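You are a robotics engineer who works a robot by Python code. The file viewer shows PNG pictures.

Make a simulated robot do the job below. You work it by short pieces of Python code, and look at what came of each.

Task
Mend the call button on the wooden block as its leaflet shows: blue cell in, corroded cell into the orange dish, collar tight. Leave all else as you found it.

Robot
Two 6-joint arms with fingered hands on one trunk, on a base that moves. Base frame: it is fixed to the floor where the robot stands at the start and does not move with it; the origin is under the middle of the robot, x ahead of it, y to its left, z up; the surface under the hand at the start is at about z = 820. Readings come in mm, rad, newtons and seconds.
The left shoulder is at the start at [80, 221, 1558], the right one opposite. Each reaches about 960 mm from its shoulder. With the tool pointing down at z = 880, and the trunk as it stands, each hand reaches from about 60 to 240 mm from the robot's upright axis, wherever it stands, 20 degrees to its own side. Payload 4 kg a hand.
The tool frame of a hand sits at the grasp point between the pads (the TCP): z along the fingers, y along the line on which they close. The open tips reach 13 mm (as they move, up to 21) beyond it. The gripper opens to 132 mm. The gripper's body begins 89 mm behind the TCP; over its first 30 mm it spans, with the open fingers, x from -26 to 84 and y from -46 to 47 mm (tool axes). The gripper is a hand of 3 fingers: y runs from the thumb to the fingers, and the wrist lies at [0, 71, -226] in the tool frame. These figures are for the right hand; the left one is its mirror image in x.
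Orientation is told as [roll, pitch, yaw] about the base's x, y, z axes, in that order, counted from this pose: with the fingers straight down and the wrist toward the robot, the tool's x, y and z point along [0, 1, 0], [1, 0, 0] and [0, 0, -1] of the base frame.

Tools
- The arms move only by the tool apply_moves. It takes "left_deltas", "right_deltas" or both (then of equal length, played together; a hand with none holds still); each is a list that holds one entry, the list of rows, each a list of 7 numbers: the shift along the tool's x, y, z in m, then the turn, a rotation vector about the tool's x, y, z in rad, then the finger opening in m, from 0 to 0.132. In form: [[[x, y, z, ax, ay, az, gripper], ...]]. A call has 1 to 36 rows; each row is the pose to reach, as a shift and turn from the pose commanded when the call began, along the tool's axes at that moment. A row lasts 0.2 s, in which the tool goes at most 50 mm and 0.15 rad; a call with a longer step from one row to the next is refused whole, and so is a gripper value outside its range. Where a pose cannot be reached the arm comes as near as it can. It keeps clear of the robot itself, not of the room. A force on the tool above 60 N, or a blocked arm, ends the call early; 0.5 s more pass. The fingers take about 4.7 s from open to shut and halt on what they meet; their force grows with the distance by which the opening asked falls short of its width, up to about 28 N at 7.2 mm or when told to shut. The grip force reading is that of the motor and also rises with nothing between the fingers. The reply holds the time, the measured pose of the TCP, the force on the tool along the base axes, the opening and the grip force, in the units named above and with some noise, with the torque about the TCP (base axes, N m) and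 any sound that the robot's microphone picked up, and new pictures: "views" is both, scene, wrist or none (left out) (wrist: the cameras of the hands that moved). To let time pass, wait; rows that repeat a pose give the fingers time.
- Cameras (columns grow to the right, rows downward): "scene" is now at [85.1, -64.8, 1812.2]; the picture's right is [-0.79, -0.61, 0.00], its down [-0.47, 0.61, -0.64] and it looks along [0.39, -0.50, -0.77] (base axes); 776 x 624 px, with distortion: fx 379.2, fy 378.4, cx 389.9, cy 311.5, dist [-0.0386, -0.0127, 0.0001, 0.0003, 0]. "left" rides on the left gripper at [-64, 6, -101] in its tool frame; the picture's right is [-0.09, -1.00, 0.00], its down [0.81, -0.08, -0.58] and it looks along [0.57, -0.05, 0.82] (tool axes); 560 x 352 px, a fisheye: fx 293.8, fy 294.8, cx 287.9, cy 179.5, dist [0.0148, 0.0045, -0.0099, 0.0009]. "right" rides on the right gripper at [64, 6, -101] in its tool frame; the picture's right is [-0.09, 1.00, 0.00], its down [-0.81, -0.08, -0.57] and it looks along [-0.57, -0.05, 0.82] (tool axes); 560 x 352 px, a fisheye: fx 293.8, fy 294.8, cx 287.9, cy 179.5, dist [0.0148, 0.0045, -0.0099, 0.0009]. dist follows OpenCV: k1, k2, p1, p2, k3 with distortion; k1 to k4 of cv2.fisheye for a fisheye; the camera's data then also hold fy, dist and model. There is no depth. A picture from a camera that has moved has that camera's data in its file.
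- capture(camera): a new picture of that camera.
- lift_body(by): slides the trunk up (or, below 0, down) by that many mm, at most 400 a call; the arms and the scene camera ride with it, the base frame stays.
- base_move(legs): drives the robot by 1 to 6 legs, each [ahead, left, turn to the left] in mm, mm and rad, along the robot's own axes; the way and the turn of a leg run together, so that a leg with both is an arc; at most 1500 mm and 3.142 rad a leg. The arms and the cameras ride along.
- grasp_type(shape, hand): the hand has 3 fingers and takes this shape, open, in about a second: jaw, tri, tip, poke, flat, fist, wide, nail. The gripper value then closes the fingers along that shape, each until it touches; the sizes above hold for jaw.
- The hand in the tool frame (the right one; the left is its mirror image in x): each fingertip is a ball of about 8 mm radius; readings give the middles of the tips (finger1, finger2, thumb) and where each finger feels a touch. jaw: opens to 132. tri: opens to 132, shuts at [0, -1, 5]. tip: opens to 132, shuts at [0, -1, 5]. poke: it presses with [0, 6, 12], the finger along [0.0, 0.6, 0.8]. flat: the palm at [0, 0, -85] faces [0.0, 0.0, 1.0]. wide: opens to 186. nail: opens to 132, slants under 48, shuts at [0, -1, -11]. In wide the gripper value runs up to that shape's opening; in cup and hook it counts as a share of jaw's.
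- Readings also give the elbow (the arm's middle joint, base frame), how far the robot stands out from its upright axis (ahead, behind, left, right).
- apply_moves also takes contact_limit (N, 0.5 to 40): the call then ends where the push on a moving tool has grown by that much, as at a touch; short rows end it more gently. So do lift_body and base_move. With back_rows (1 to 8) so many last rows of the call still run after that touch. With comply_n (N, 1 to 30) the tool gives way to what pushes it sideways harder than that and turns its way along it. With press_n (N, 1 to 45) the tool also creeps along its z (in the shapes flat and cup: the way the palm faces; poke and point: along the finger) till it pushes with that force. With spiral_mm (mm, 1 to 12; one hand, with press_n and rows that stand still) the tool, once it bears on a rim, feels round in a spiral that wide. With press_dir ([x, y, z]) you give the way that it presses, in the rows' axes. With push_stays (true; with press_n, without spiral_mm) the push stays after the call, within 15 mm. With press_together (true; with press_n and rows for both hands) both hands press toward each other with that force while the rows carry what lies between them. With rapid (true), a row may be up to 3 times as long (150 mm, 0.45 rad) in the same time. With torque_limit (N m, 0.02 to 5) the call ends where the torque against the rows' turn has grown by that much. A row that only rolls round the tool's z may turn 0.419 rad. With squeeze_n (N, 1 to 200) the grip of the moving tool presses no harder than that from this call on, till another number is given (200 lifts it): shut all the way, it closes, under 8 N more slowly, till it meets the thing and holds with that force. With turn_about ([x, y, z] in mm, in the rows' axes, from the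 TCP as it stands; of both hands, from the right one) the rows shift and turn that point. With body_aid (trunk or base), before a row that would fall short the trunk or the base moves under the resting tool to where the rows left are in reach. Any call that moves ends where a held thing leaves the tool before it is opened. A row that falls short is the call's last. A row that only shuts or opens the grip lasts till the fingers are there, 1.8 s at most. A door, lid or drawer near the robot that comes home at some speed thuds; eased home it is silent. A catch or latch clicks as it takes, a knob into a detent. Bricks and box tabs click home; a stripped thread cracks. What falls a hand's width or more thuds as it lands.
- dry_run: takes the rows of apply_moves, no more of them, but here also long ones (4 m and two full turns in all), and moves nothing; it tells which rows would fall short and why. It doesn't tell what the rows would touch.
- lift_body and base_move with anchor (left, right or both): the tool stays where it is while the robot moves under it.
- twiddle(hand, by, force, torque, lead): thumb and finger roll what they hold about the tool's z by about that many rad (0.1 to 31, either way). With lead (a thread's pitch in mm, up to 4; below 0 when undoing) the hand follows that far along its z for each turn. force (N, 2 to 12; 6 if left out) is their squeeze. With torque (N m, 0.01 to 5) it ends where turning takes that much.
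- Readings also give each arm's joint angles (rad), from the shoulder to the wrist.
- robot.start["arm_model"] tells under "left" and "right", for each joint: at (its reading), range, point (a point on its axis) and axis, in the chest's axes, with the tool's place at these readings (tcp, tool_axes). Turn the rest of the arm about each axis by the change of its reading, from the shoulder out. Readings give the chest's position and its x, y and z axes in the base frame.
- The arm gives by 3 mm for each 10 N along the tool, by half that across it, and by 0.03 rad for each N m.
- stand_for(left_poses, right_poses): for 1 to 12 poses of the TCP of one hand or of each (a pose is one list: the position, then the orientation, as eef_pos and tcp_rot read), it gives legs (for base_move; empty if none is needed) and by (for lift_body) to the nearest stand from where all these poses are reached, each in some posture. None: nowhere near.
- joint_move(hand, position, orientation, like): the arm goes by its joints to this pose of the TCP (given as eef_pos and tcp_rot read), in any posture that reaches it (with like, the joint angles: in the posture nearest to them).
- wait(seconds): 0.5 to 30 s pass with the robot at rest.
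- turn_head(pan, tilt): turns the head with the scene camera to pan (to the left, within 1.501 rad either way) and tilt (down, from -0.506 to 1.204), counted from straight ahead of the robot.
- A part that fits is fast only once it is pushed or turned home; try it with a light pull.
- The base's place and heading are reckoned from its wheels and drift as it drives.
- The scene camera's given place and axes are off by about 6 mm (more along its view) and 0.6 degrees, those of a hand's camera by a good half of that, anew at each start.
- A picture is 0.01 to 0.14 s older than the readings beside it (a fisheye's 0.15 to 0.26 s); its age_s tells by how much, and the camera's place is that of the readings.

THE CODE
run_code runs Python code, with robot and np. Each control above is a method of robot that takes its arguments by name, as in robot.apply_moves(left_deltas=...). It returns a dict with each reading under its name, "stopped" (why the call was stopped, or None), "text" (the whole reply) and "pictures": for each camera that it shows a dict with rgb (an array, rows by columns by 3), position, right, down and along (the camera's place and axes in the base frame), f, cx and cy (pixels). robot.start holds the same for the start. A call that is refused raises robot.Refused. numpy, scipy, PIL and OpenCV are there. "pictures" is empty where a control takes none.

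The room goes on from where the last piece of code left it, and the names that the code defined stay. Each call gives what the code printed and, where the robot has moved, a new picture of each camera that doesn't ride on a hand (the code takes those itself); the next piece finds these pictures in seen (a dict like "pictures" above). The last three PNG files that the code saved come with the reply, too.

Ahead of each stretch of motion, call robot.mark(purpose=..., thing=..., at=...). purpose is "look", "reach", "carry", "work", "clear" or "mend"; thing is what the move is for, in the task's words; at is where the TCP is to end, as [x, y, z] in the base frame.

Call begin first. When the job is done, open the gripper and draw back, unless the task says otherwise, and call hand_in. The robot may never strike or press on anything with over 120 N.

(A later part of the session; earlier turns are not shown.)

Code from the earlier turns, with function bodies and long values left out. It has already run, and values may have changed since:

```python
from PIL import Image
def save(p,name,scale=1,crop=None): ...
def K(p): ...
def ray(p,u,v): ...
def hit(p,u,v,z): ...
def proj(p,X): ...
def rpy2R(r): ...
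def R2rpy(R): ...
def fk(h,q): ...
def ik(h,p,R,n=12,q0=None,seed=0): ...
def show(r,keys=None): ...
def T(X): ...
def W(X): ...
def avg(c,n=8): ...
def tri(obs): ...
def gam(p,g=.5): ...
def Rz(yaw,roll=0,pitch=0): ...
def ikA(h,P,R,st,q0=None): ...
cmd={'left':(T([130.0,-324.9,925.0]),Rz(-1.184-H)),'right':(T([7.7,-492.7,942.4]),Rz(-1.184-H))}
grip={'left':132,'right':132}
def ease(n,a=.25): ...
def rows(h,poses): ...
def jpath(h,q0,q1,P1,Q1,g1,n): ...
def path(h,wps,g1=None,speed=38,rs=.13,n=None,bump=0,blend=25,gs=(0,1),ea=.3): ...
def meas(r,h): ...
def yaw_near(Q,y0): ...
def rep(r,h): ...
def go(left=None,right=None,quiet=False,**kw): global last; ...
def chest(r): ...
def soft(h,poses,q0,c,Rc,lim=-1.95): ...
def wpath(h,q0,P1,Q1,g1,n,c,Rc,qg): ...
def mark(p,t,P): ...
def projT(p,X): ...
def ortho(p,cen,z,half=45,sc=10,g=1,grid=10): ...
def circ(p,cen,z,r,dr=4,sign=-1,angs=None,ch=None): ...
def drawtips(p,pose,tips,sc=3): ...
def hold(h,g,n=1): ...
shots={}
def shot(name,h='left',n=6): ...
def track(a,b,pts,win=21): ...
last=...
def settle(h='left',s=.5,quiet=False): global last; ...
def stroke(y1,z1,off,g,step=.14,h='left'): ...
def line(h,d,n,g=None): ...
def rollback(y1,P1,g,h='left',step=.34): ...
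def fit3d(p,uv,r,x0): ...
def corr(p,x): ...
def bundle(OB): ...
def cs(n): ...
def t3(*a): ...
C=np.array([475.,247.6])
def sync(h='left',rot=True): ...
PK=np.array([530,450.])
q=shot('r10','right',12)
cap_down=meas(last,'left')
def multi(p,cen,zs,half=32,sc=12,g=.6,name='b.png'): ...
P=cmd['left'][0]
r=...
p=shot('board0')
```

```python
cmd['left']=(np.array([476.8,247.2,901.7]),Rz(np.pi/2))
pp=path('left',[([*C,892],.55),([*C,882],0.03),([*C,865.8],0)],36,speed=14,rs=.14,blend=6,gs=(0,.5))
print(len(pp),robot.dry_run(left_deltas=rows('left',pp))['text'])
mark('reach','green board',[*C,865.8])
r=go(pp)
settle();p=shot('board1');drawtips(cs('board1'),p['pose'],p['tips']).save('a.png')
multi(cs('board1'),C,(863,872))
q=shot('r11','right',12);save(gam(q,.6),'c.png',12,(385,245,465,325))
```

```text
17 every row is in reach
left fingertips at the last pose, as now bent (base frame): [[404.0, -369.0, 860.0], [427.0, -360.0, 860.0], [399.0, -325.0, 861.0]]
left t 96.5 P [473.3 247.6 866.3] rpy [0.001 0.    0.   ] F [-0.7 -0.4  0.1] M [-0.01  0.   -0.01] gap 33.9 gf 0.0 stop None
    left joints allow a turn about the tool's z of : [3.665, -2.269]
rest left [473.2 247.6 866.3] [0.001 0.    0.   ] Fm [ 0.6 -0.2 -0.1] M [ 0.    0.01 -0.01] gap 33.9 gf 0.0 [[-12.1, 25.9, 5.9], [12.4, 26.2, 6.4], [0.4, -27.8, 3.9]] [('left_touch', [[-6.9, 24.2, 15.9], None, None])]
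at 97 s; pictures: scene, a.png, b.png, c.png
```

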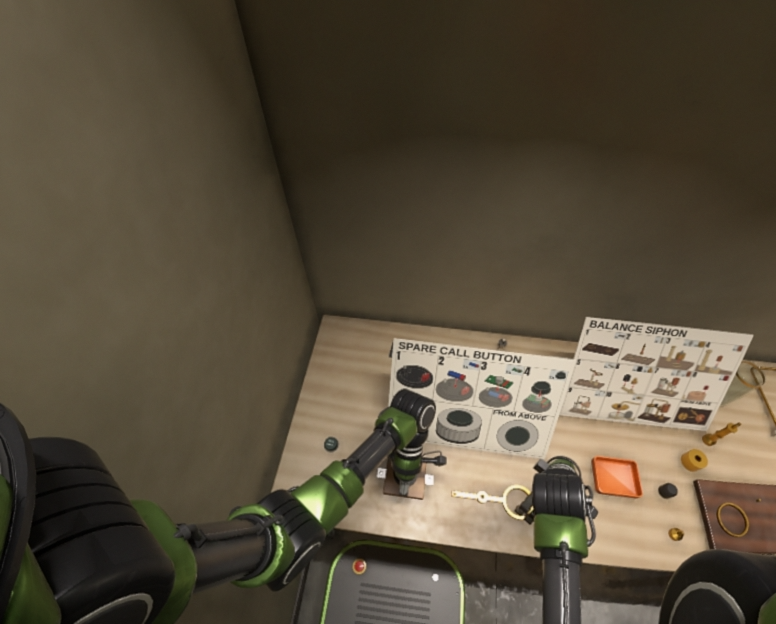

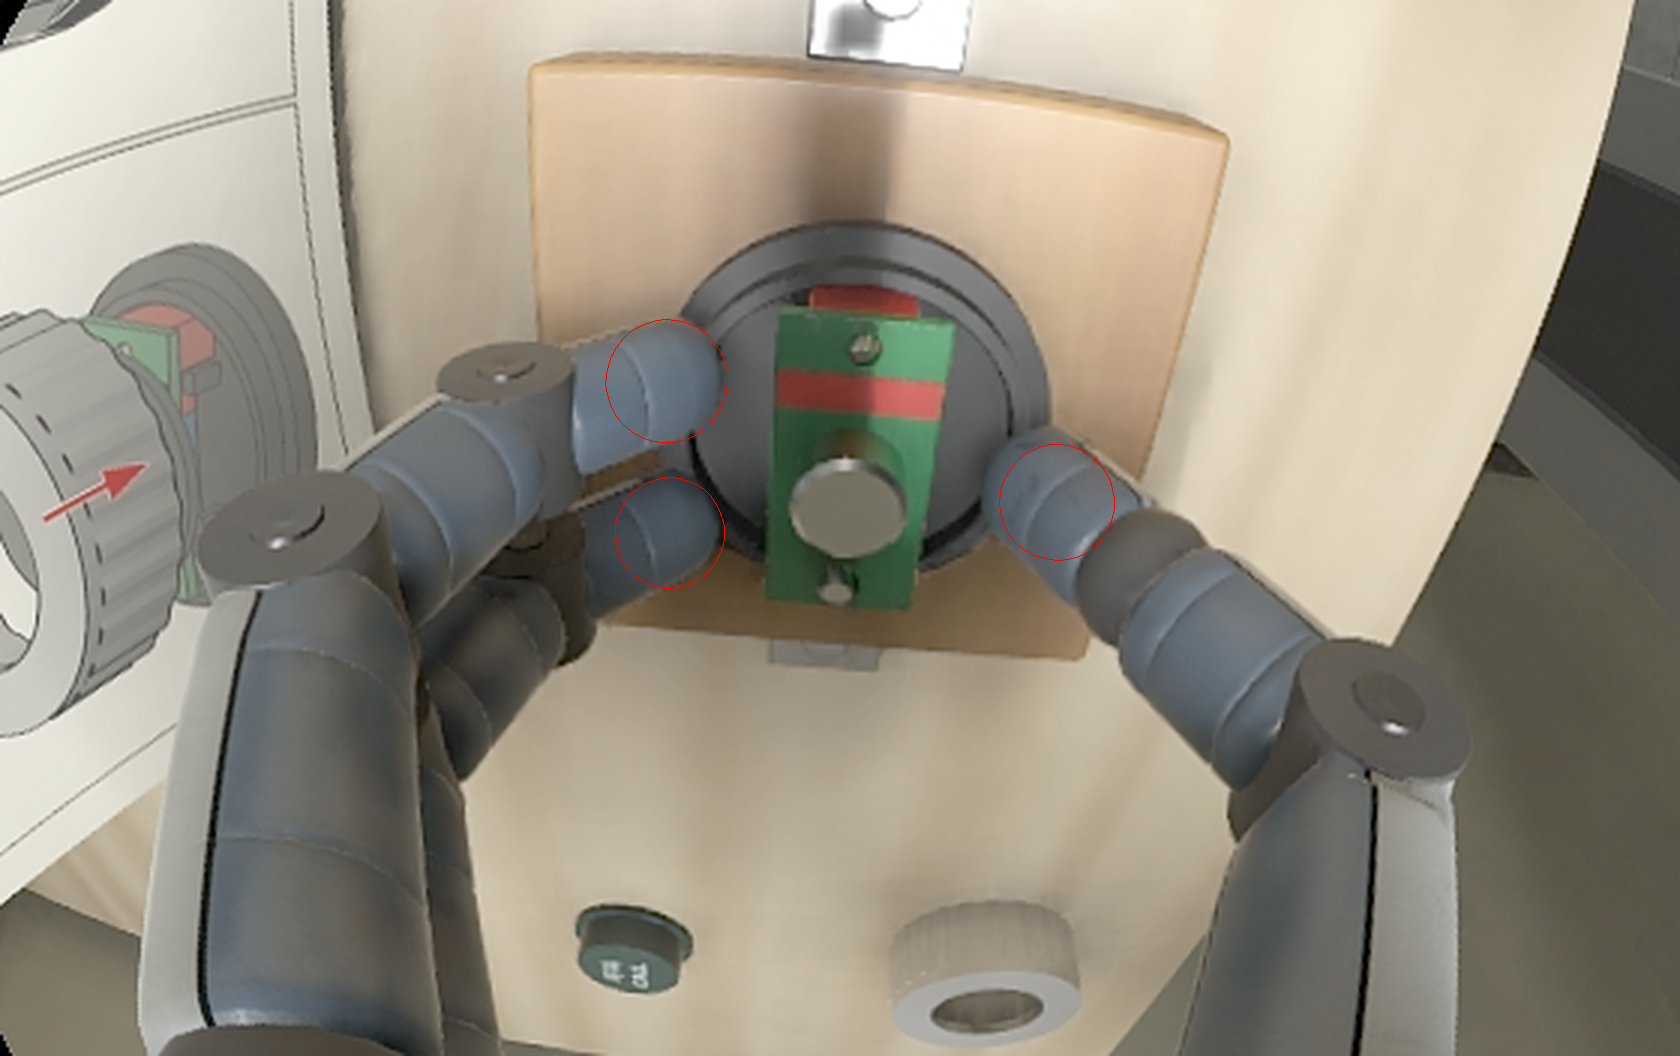

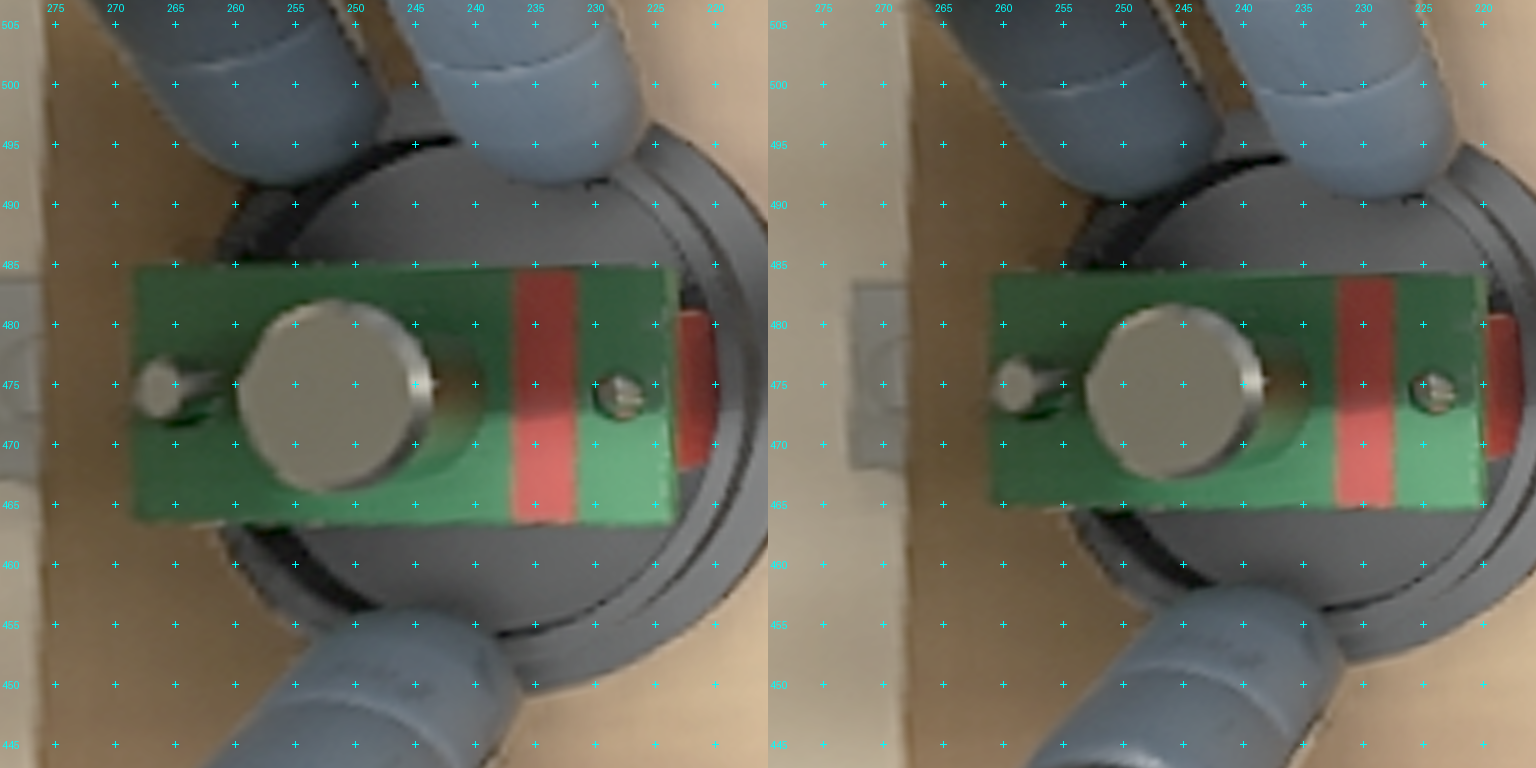

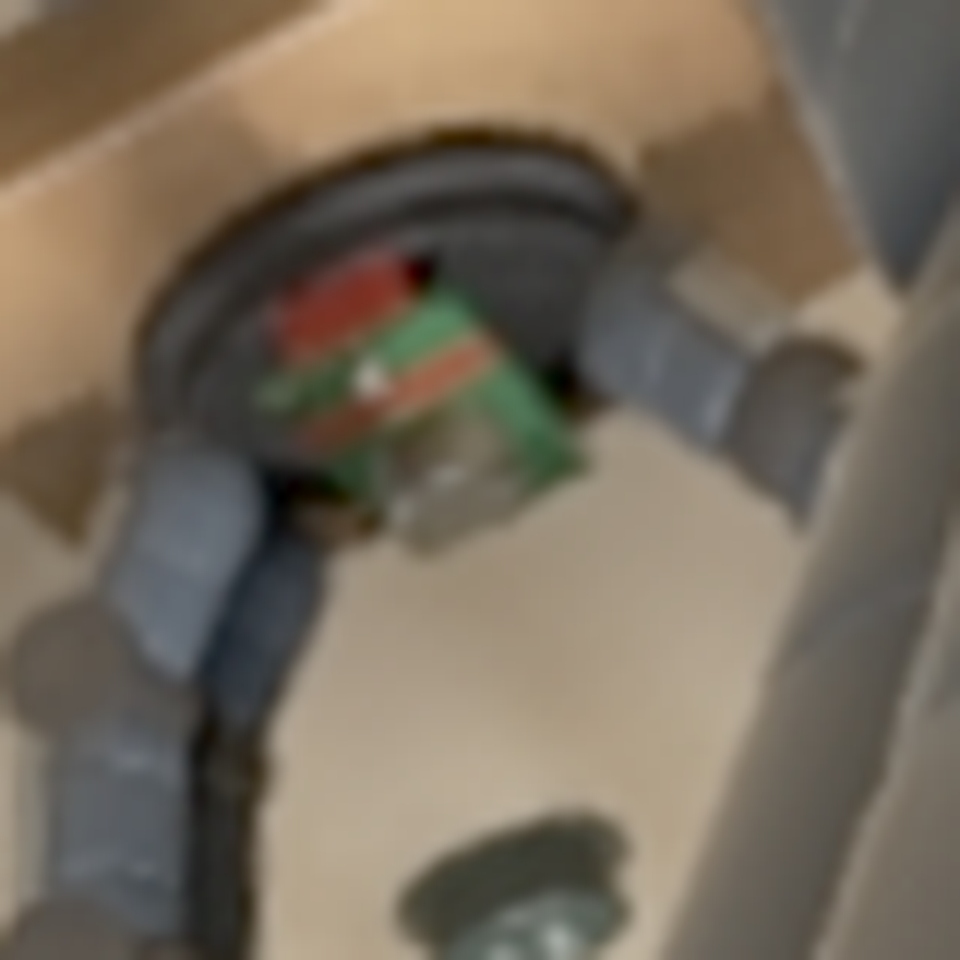

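```python
P,Q=cmd['left']
r=go([(P+[.7,0,0],Q,30),(P+[.7,0,0],Q,12)],squeeze_n=7)
settle();p=shot('board2');drawtips(cs('board2'),p['pose'],p['tips']).crop((400,100,1300,700)).save('a.png')
q=shot('r12','right',12);save(gam(q,.6),'c.png',12,(385,245,465,325))
```

```text
left t 102.3 P [474.4 247.  865.9] rpy [ 0.    -0.002  0.001] F [ 2.4 -1.1 -0.5] M [-0.02 -0.02  0.02] gap 30.1 gf 6.3 stop None
    left_touch : [[-7.1, 23.7, 14.3], None, [0.5, -10.9, 5.8]]
    left joints allow a turn about the tool's z of : [3.665, -2.269]
rest left [474.4 247.  865.9] [ 0.    -0.002  0.001] Fm [3.1 0.1 0.1] M [-0.01 -0.02 -0.02] gap 30.1 gf 6.9 [[-12.1, 25.6, 6.0], [12.4, 20.4, 3.2], [0.1, -19.2, 1.8]] [('left_touch', [[-7.0, 24.3, 13.8], None, [0.3, -10.7, 5.7]])]
at 105 s; pictures: scene, a.png, c.png
```

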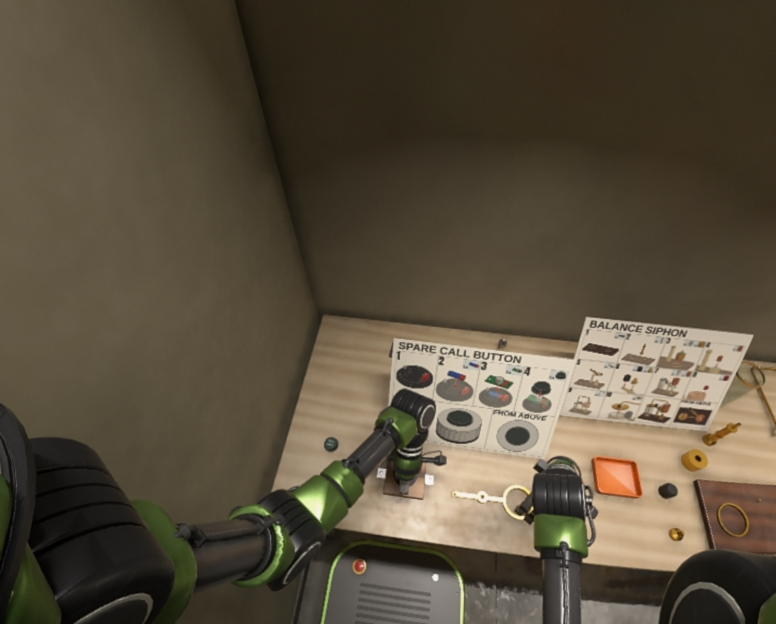

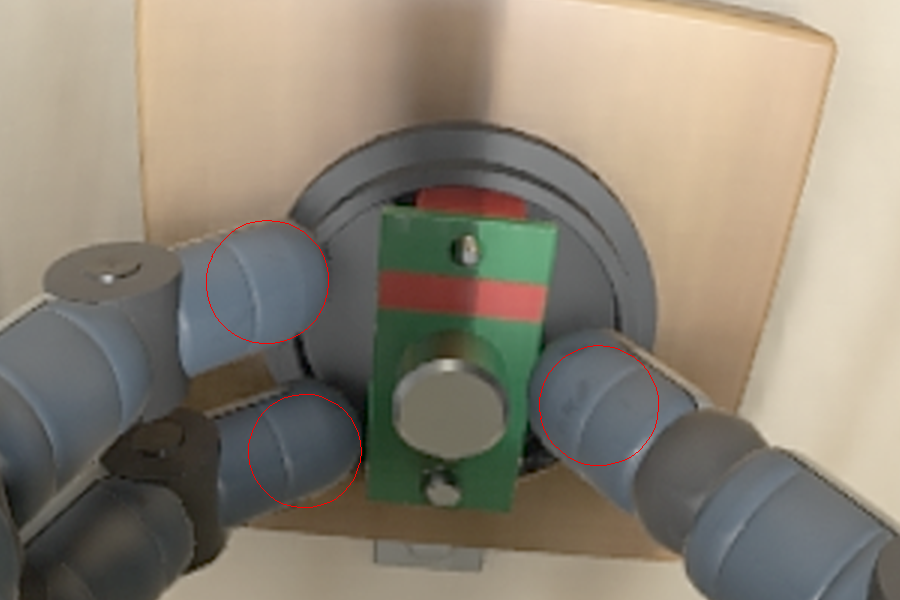

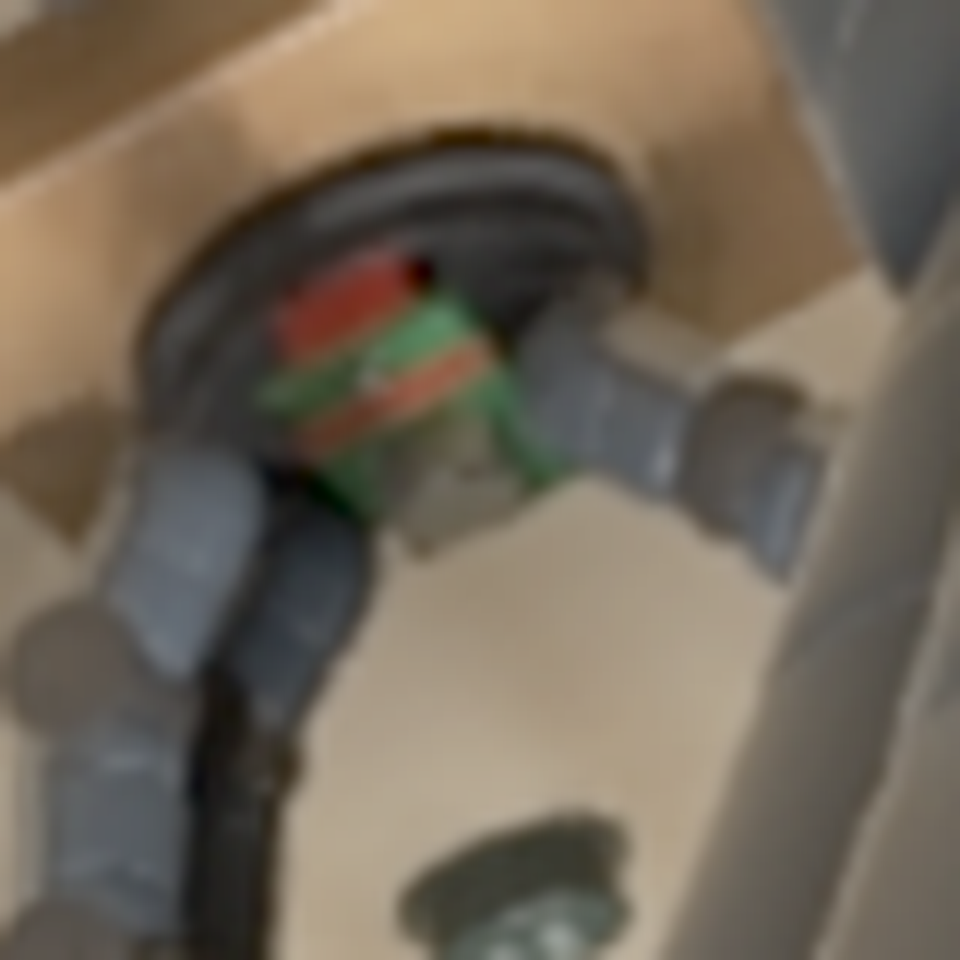

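```python
def from_ortho(n,X,Y,z): 
    u=projT(cs(n),[X,Y,z])[0];return (cs(n),u[0],u[1])
print('BL',tri([from_ortho('cap4',479.8,263.3,859),from_ortho('board1',484.8,268.4,863),from_ortho('board0',485.2,271.3,862)]))
print('FL',tri([from_ortho('cap4',456.7,262.7,859),from_ortho('board1',463.5,268.4,863)]))
print('BR',tri([from_ortho('board1',484.8,223.6,863),from_ortho('board0',484.8,226.0,862)]))
print('stripe',tri([from_ortho('board1',463.6,234.3,863),from_ortho('board0',463.2,236.0,862)]))
print('knob',tri([from_ortho('board1',474.3,246.2,872),from_ortho('board0',474.9,248.6,872)]))
for n,angs in(('board0',np.linspace(-.9,.9,30)),('board1',np.linspace(-2.6,-.8,30))):
    multi(cs(n),C,(846,850),g=.5,name=n+'.png')
p=cs('board1');P,Q=p['pose'];o=Q.T@(T(p['position'])-P)
for u,v,x in[(507,372,-20),(292,532,-21),(1140,575,-8),(1388,703,-9)]:
    d=Q.T@T(ray(p,u/3-.5,v/3-.5));print(o+d*(x-o[0])/d[0])
save(gam(shots['cap4'],.5),'c.png',16,(505,220,560,295))
```

```text
BL (array([484.721, 270.706, 861.628]), [0.8, 0.9, 0.7])
FL (array([462.636, 269.906, 861.895]), [0.8, 0.8])
BR (array([484.528, 225.23 , 859.861]), [0.6, 0.6])
stripe (array([462.939, 235.665, 860.769]), [0.4, 0.4])
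knob (array([473.892, 248.343, 869.2  ]), [0.4, 0.4])
[-20.     41.355 -10.117]
[-21.     49.573 -44.082]
[ -8.    -30.568 -23.009]
[ -9.    -53.165 -43.078]
at 105 s; pictures: board0.png, board1.png, c.png
```

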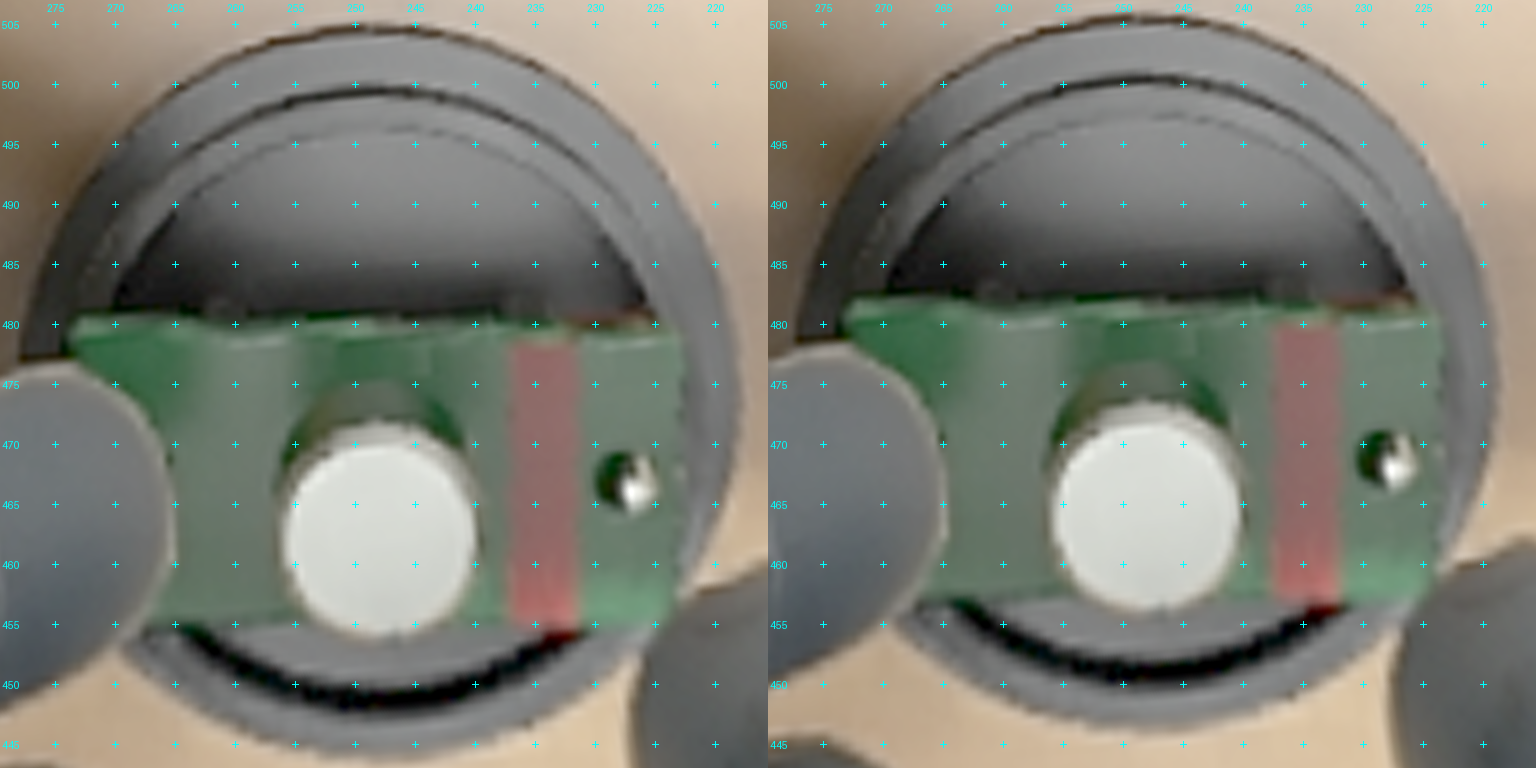

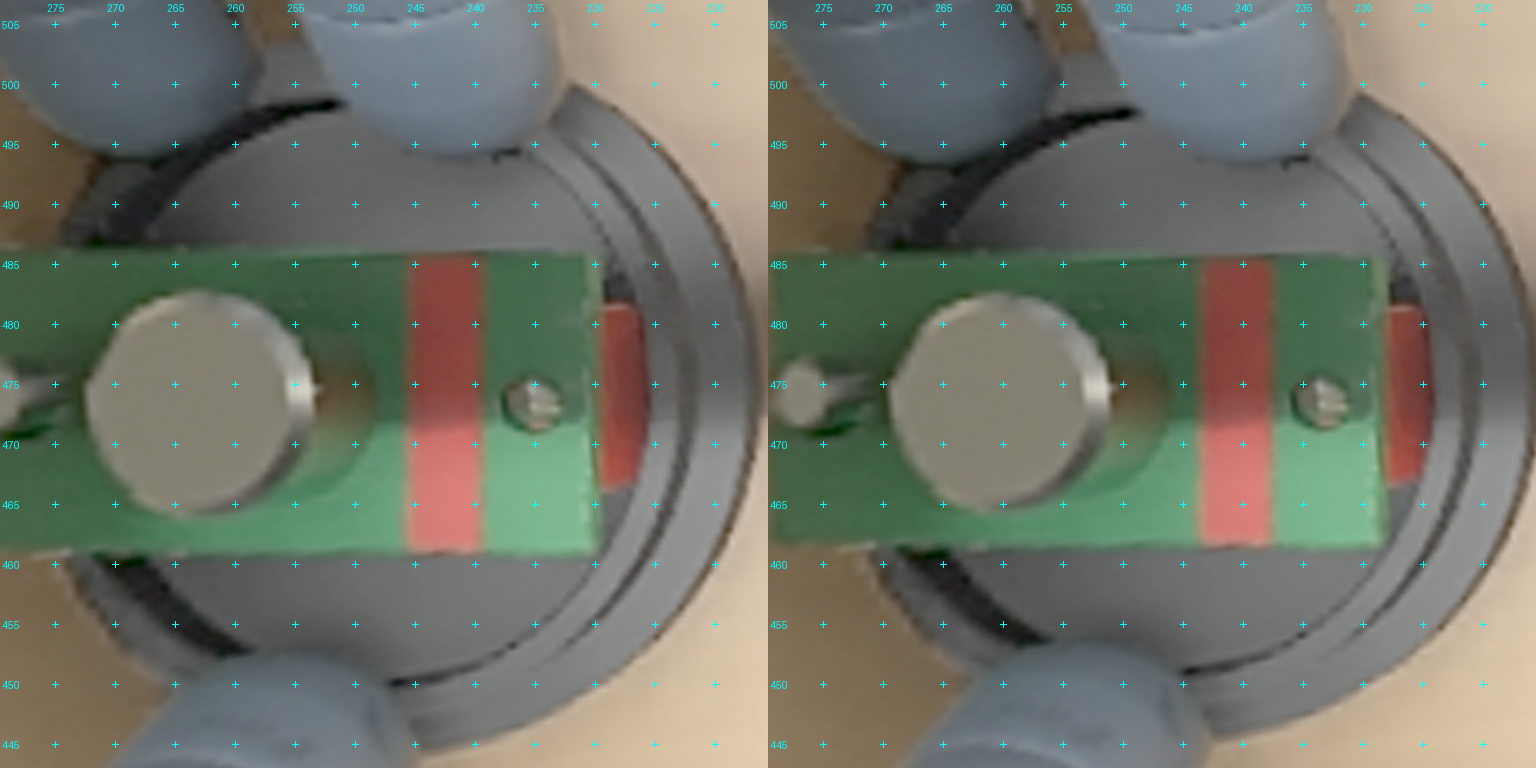

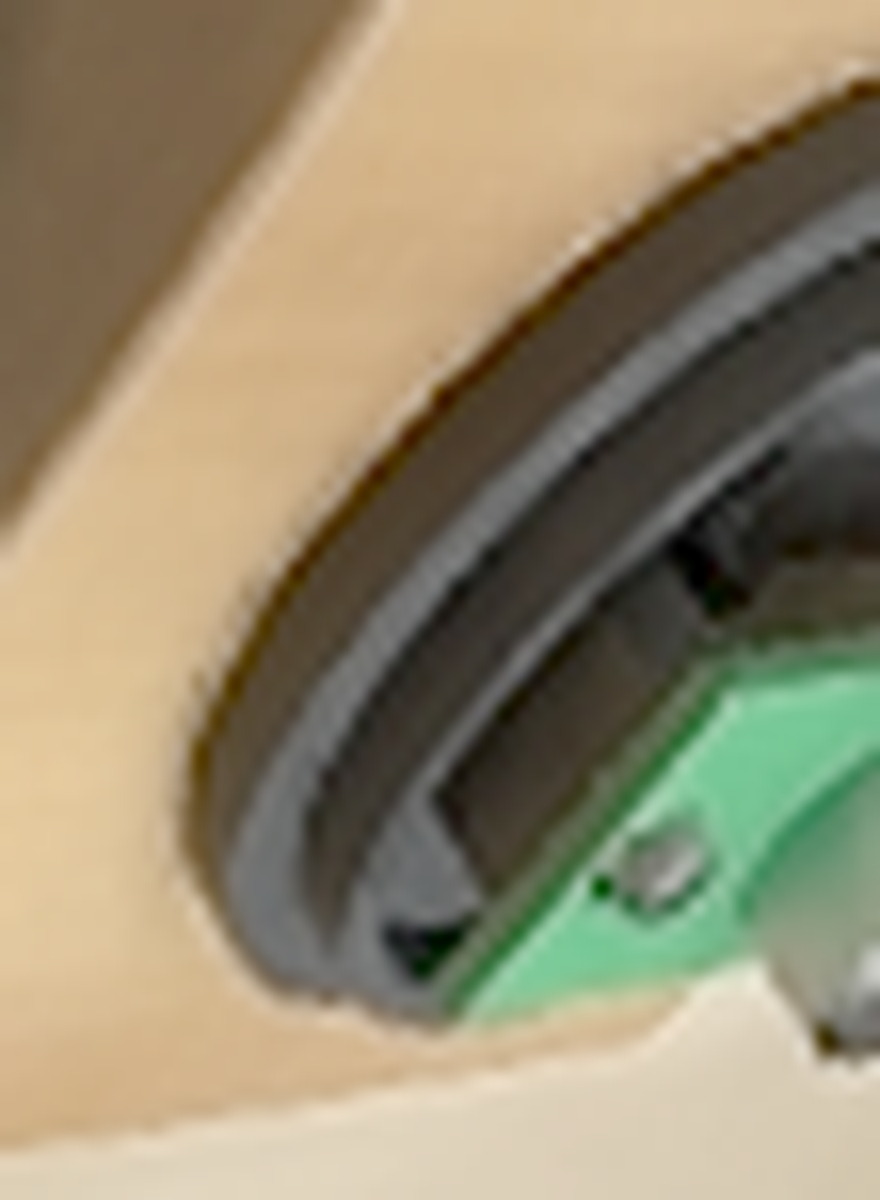

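```python
mark('mend','green board',[474.4,247.5,865])
P,Q=cmd['left'];Qb=Rz(0,0,-.05)
r=go([(P+[0,0,1.2],Rz(0,0,-.025),31),(P+[0,0,2.2],Qb,29),(P+[0,0,2.2],Qb,26),(P+[0,0,.8],Qb,26),(P+[0,0,-.6],Qb,26)])
settle();p=shot('board3');drawtips(cs('board3'),p['pose'],p['tips']).crop((400,100,1300,700)).save('a.png')
```

```text
left t 107.5 P [474.7 245.8 864.4] rpy [-0.002 -0.052  0.001] F [ 1.4 -0.   0.6] M [-0.02  0.03  0.01] gap 25.5 gf 0.0 stop None
    left_touch : [None, None, [-4.7, -23.6, 13.7]]
    left joints allow a turn about the tool's z of : [3.665, -2.269]
rest left [474.8 245.9 864.4] [-0.002 -0.052  0.001] Fm [ 0.8 -0.2  0.6] M [-0.   -0.01  0.01] gap 27.1 gf 0.1 [[-12.3, 21.2, 5.3], [11.4, 20.2, 5.0], [0.2, -21.5, 3.7]] [('left_touch', [None, None, [-5.0, -23.3, 13.2]])]
at 108 s; pictures: scene, a.png
```

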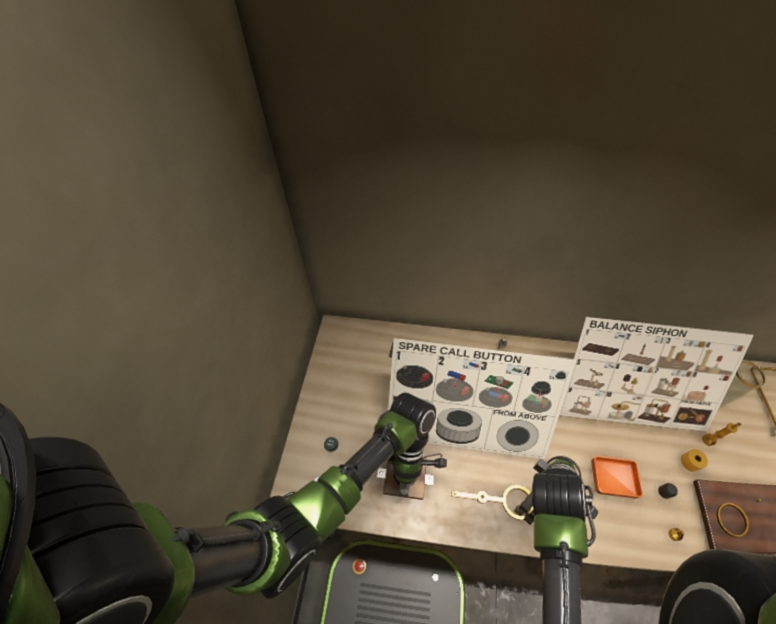

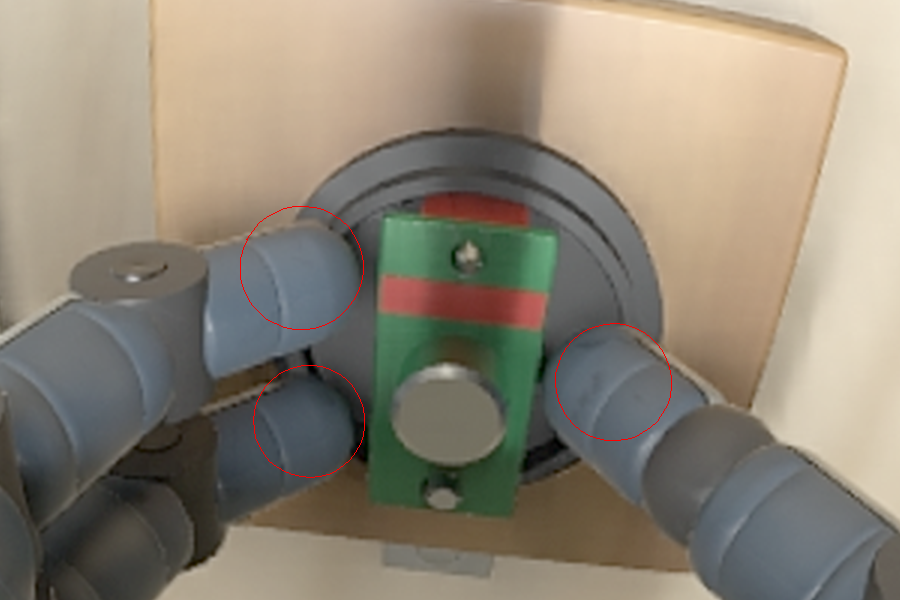

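```python
mark('reach','green board',[474.4,247,865])
P,Q=cmd['left']
r=go([(P+[0,.6,.4],Q,24),(P+[0,.6,.4],Q,12)],squeeze_n=8)
settle();p=shot('board4');drawtips(cs('board4'),p['pose'],p['tips']).crop((400,100,1300,700)).save('a.png')
q=shot('r12','right',12);save(gam(q,.6),'c.png',12,(385,245,465,325))
```

```text
left t 109.2 P [473.8 245.1 865.7] rpy [-0.002 -0.052  0.001] F [-0.6 -1.   0.7] M [0.   0.03 0.02] gap 21.8 gf 7.8 stop None
    left_touch : [[-12.1, 10.7, 7.1], [12.4, 10.9, 6.5], [0.8, -11.0, 5.0]]
    left joints allow a turn about the tool's z of : [3.665, -2.269]
rest left [473.7 245.  865.9] [-0.002 -0.052  0.001] Fm [-0.2 -0.2  1.5] M [ 0.02 -0.03  0.  ] gap 19.9 gf 8.1 [[-12.1, 16.8, 4.6], [12.2, 17.1, 5.0], [0.0, -16.9, 3.5]] [('left_touch', [[-11.9, 11.6, 7.1], [12.3, 10.8, 6.9], [-0.4, -10.4, 6.1]])]
at 110 s; pictures: scene, a.png, c.png
```

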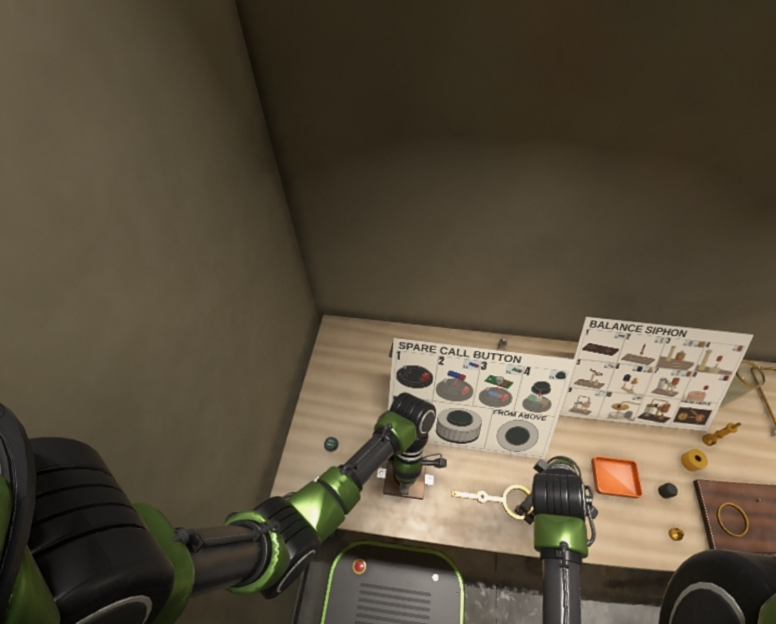

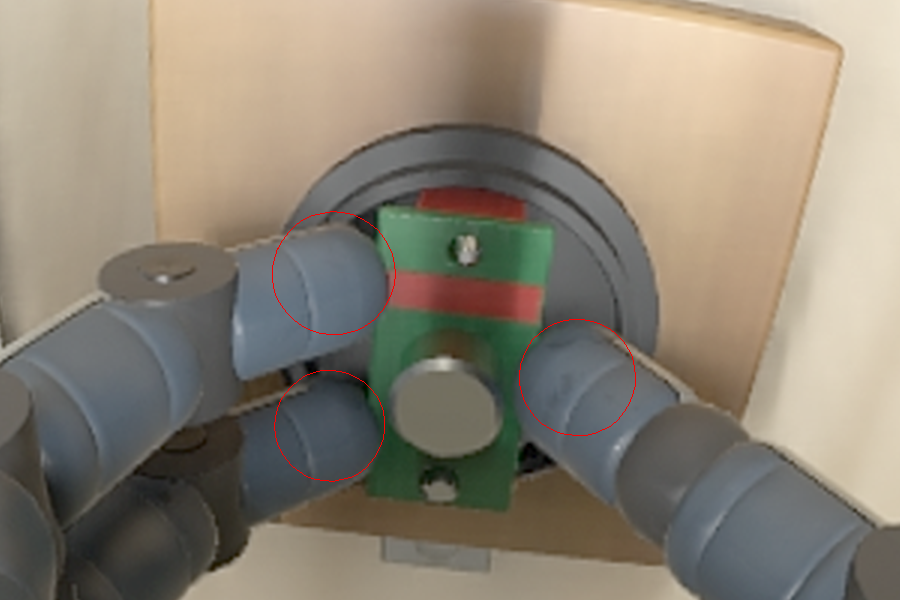

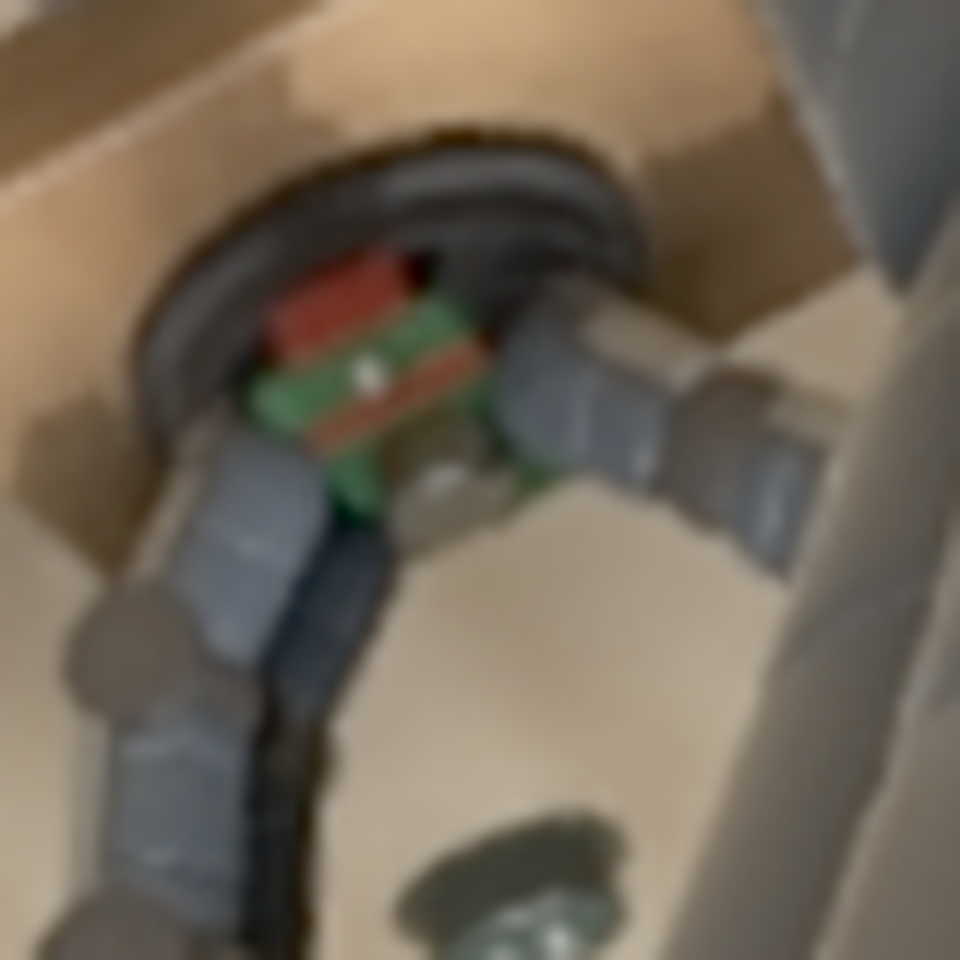

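```python
board_pose=meas(last,'left')
mark('carry','green board',cmd['left'][0]+[0,0,12])
P,Q=cmd['left']
r=go([(P+[0,0,dz],Q,12) for dz in(1,2.5,4.5,7,9.5,12)],contact_limit=5)
settle();p=shot('board5');drawtips(cs('board5'),p['pose'],p['tips']).crop((400,100,1300,700)).save('a.png')
q=shot('r13','right',12);save(gam(q,.6),'c.png',12,(385,245,465,325))
for n in('collar9','cap1','board0','cap4'):
    for z in (843,846): print(n,z,circ(cs(n),[414,443.5],z,17.7,dr=3,sign=1)[:3])
```

```text
left t 111.4 P [473.1 246.4 876.4] rpy [-0.002 -0.052  0.003] F [-1.1  0.1  0.9] M [0.02 0.01 0.  ] gap 13.2 gf 5.4 stop stopped in row 6 (left hand): the held thing left the tool; the commanded pose is now the measured one
    left_touch : [None, None, [-0.3, -6.0, 7.1]]
    left joints allow a turn about the tool's z of : [3.665, -2.269]
    stopped in row 6 (left hand) : the held thing left the tool; the commanded pose is now the measured one
rest left [473.1 246.3 876.9] [-0.001 -0.05   0.002] Fm [-1.3  0.3  1. ] M [0.02 0.02 0.02] gap 10.0 gf 1.9 [[-12.1, 9.9, 4.2], [12.1, 10.1, 3.3], [-0.3, -11.5, 3.4]] [('left_touch', [None, [7.1, 6.4, 8.3], [-0.3, -5.3, 7.7]])]
collar9 843 (array([414.39, 443.65]), np.float64(18.22), 0.08)
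collar9 846 (array([416.04, 444.54]), np.float64(17.67), 0.08)
cap1 843 (array([415.58, 446.97]), np.float64(17.88), 0.19)
cap1 846 (array([418.37, 442.51]), np.float64(17.46), 0.18)
board0 843 (array([413.83, 444.52]), np.float64(17.95), 1.01)
board0 846 (array([415.87, 444.58]), np.float64(17.61), 0.12)
cap4 843 (array([411.92, 444.66]), np.float64(15.07), 0.5)
cap4 846 (array([413.94, 445.17]), np.float64(17.7), 0.16)
at 112 s; pictures: scene, a.png, c.png
```

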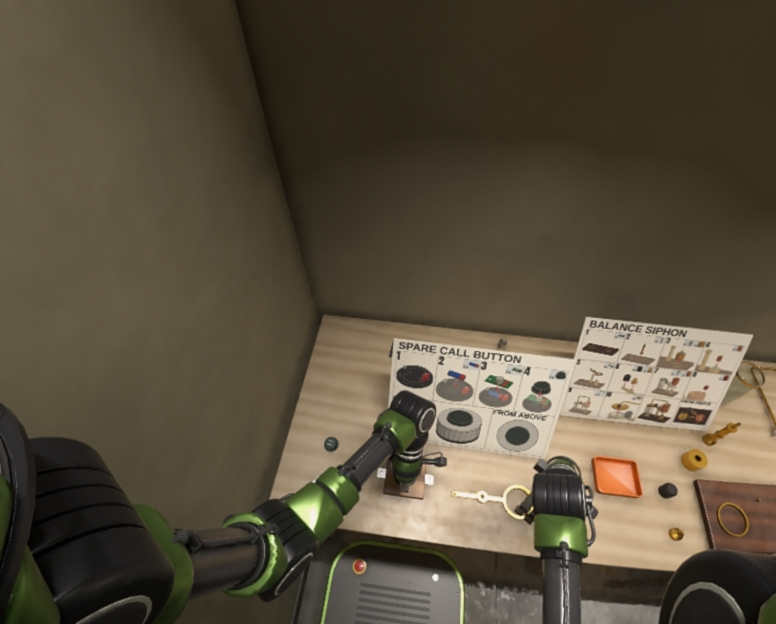

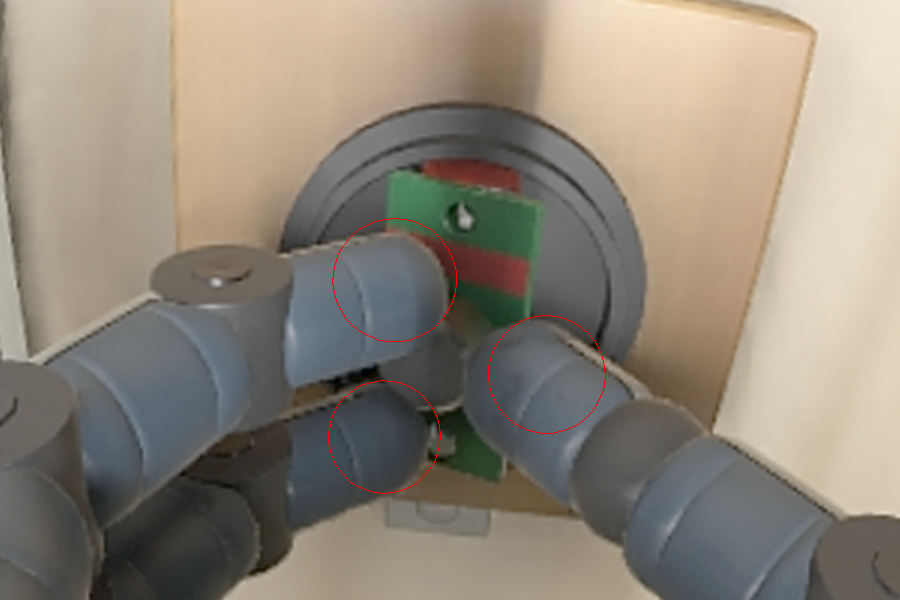

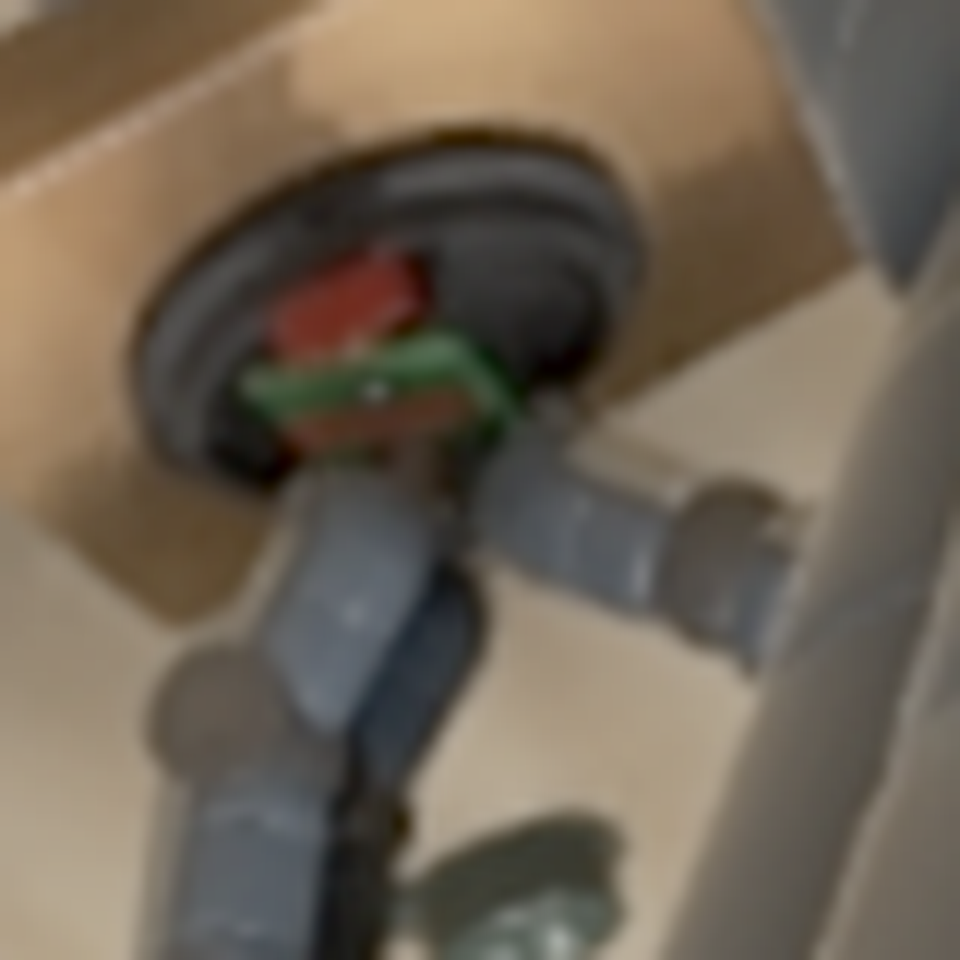

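```python
cmd['left']=(meas(last,'left')[0],Qb)
mark('mend','green board',cmd['left'][0])
r=go(hold('left',26))
robot.mark(purpose='reach',thing='corroded cell',at=last['right_eef_pos'])
r=robot.grasp_type(shape='nail',hand='right');last=r;print(r['right_fingertips'],r['right_finger_gap']);grip['right']=132
r=go(right=hold('right',80)+hold('right',50)+hold('right',26))
settle('right');settle(quiet=True) if False else None
p=shot('board6');drawtips(cs('board6'),p['pose'],p['tips']).crop((400,100,1300,700)).save('a.png')
q=shot('r14','right',12);save(gam(q,.6),'c.png',12,(385,245,465,325));drawtips(q,q['pose'],q['tips']).save('b.png')
```

```text
left t 112.8 P [473.6 246.2 876.2] rpy [ 0.001 -0.053 -0.   ] F [-1.  -0.4 -0.1] M [-0.03 -0.02 -0.01] gap 26.5 gf 0.1 stop None
    left_mean force : [0.0, 0.55, 0.44]
    right_mean force : [-0.1, 0.21, -0.07]
    left joints allow a turn about the tool's z of : [3.665, -2.269]
[[11.4, 73.4, 5.0], [-12.4, 73.8, 6.2], [-0.2, -74.1, 4.9]] 131.7
right t 118.1 P [442.7 -39.7 962.8] rpy [-0.002 -0.003  2.513] F [ 0.2 -0.9  0.1] M [0.01 0.02 0.02] gap 26.3 gf 0.1 stop None
    left_mean force : [-0.09, 0.08, 0.12]
    right_mean force : [0.04, 0.02, 0.07]
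    right joints allow a turn about the tool's z of : [1.571, -0.175]
rest right [442.6 -39.7 962.9] [-0.002 -0.003  2.513] Fm [-0.1 -0.1  0. ] M [ 0.01 -0.04 -0.01] gap 26.3 gf 0.1 [[12.2, 20.9, -10.7], [-12.0, 21.3, -11.2], [-0.8, -22.0, -11.4]] []
at 119 s; pictures: scene, a.png, c.png, b.png
```

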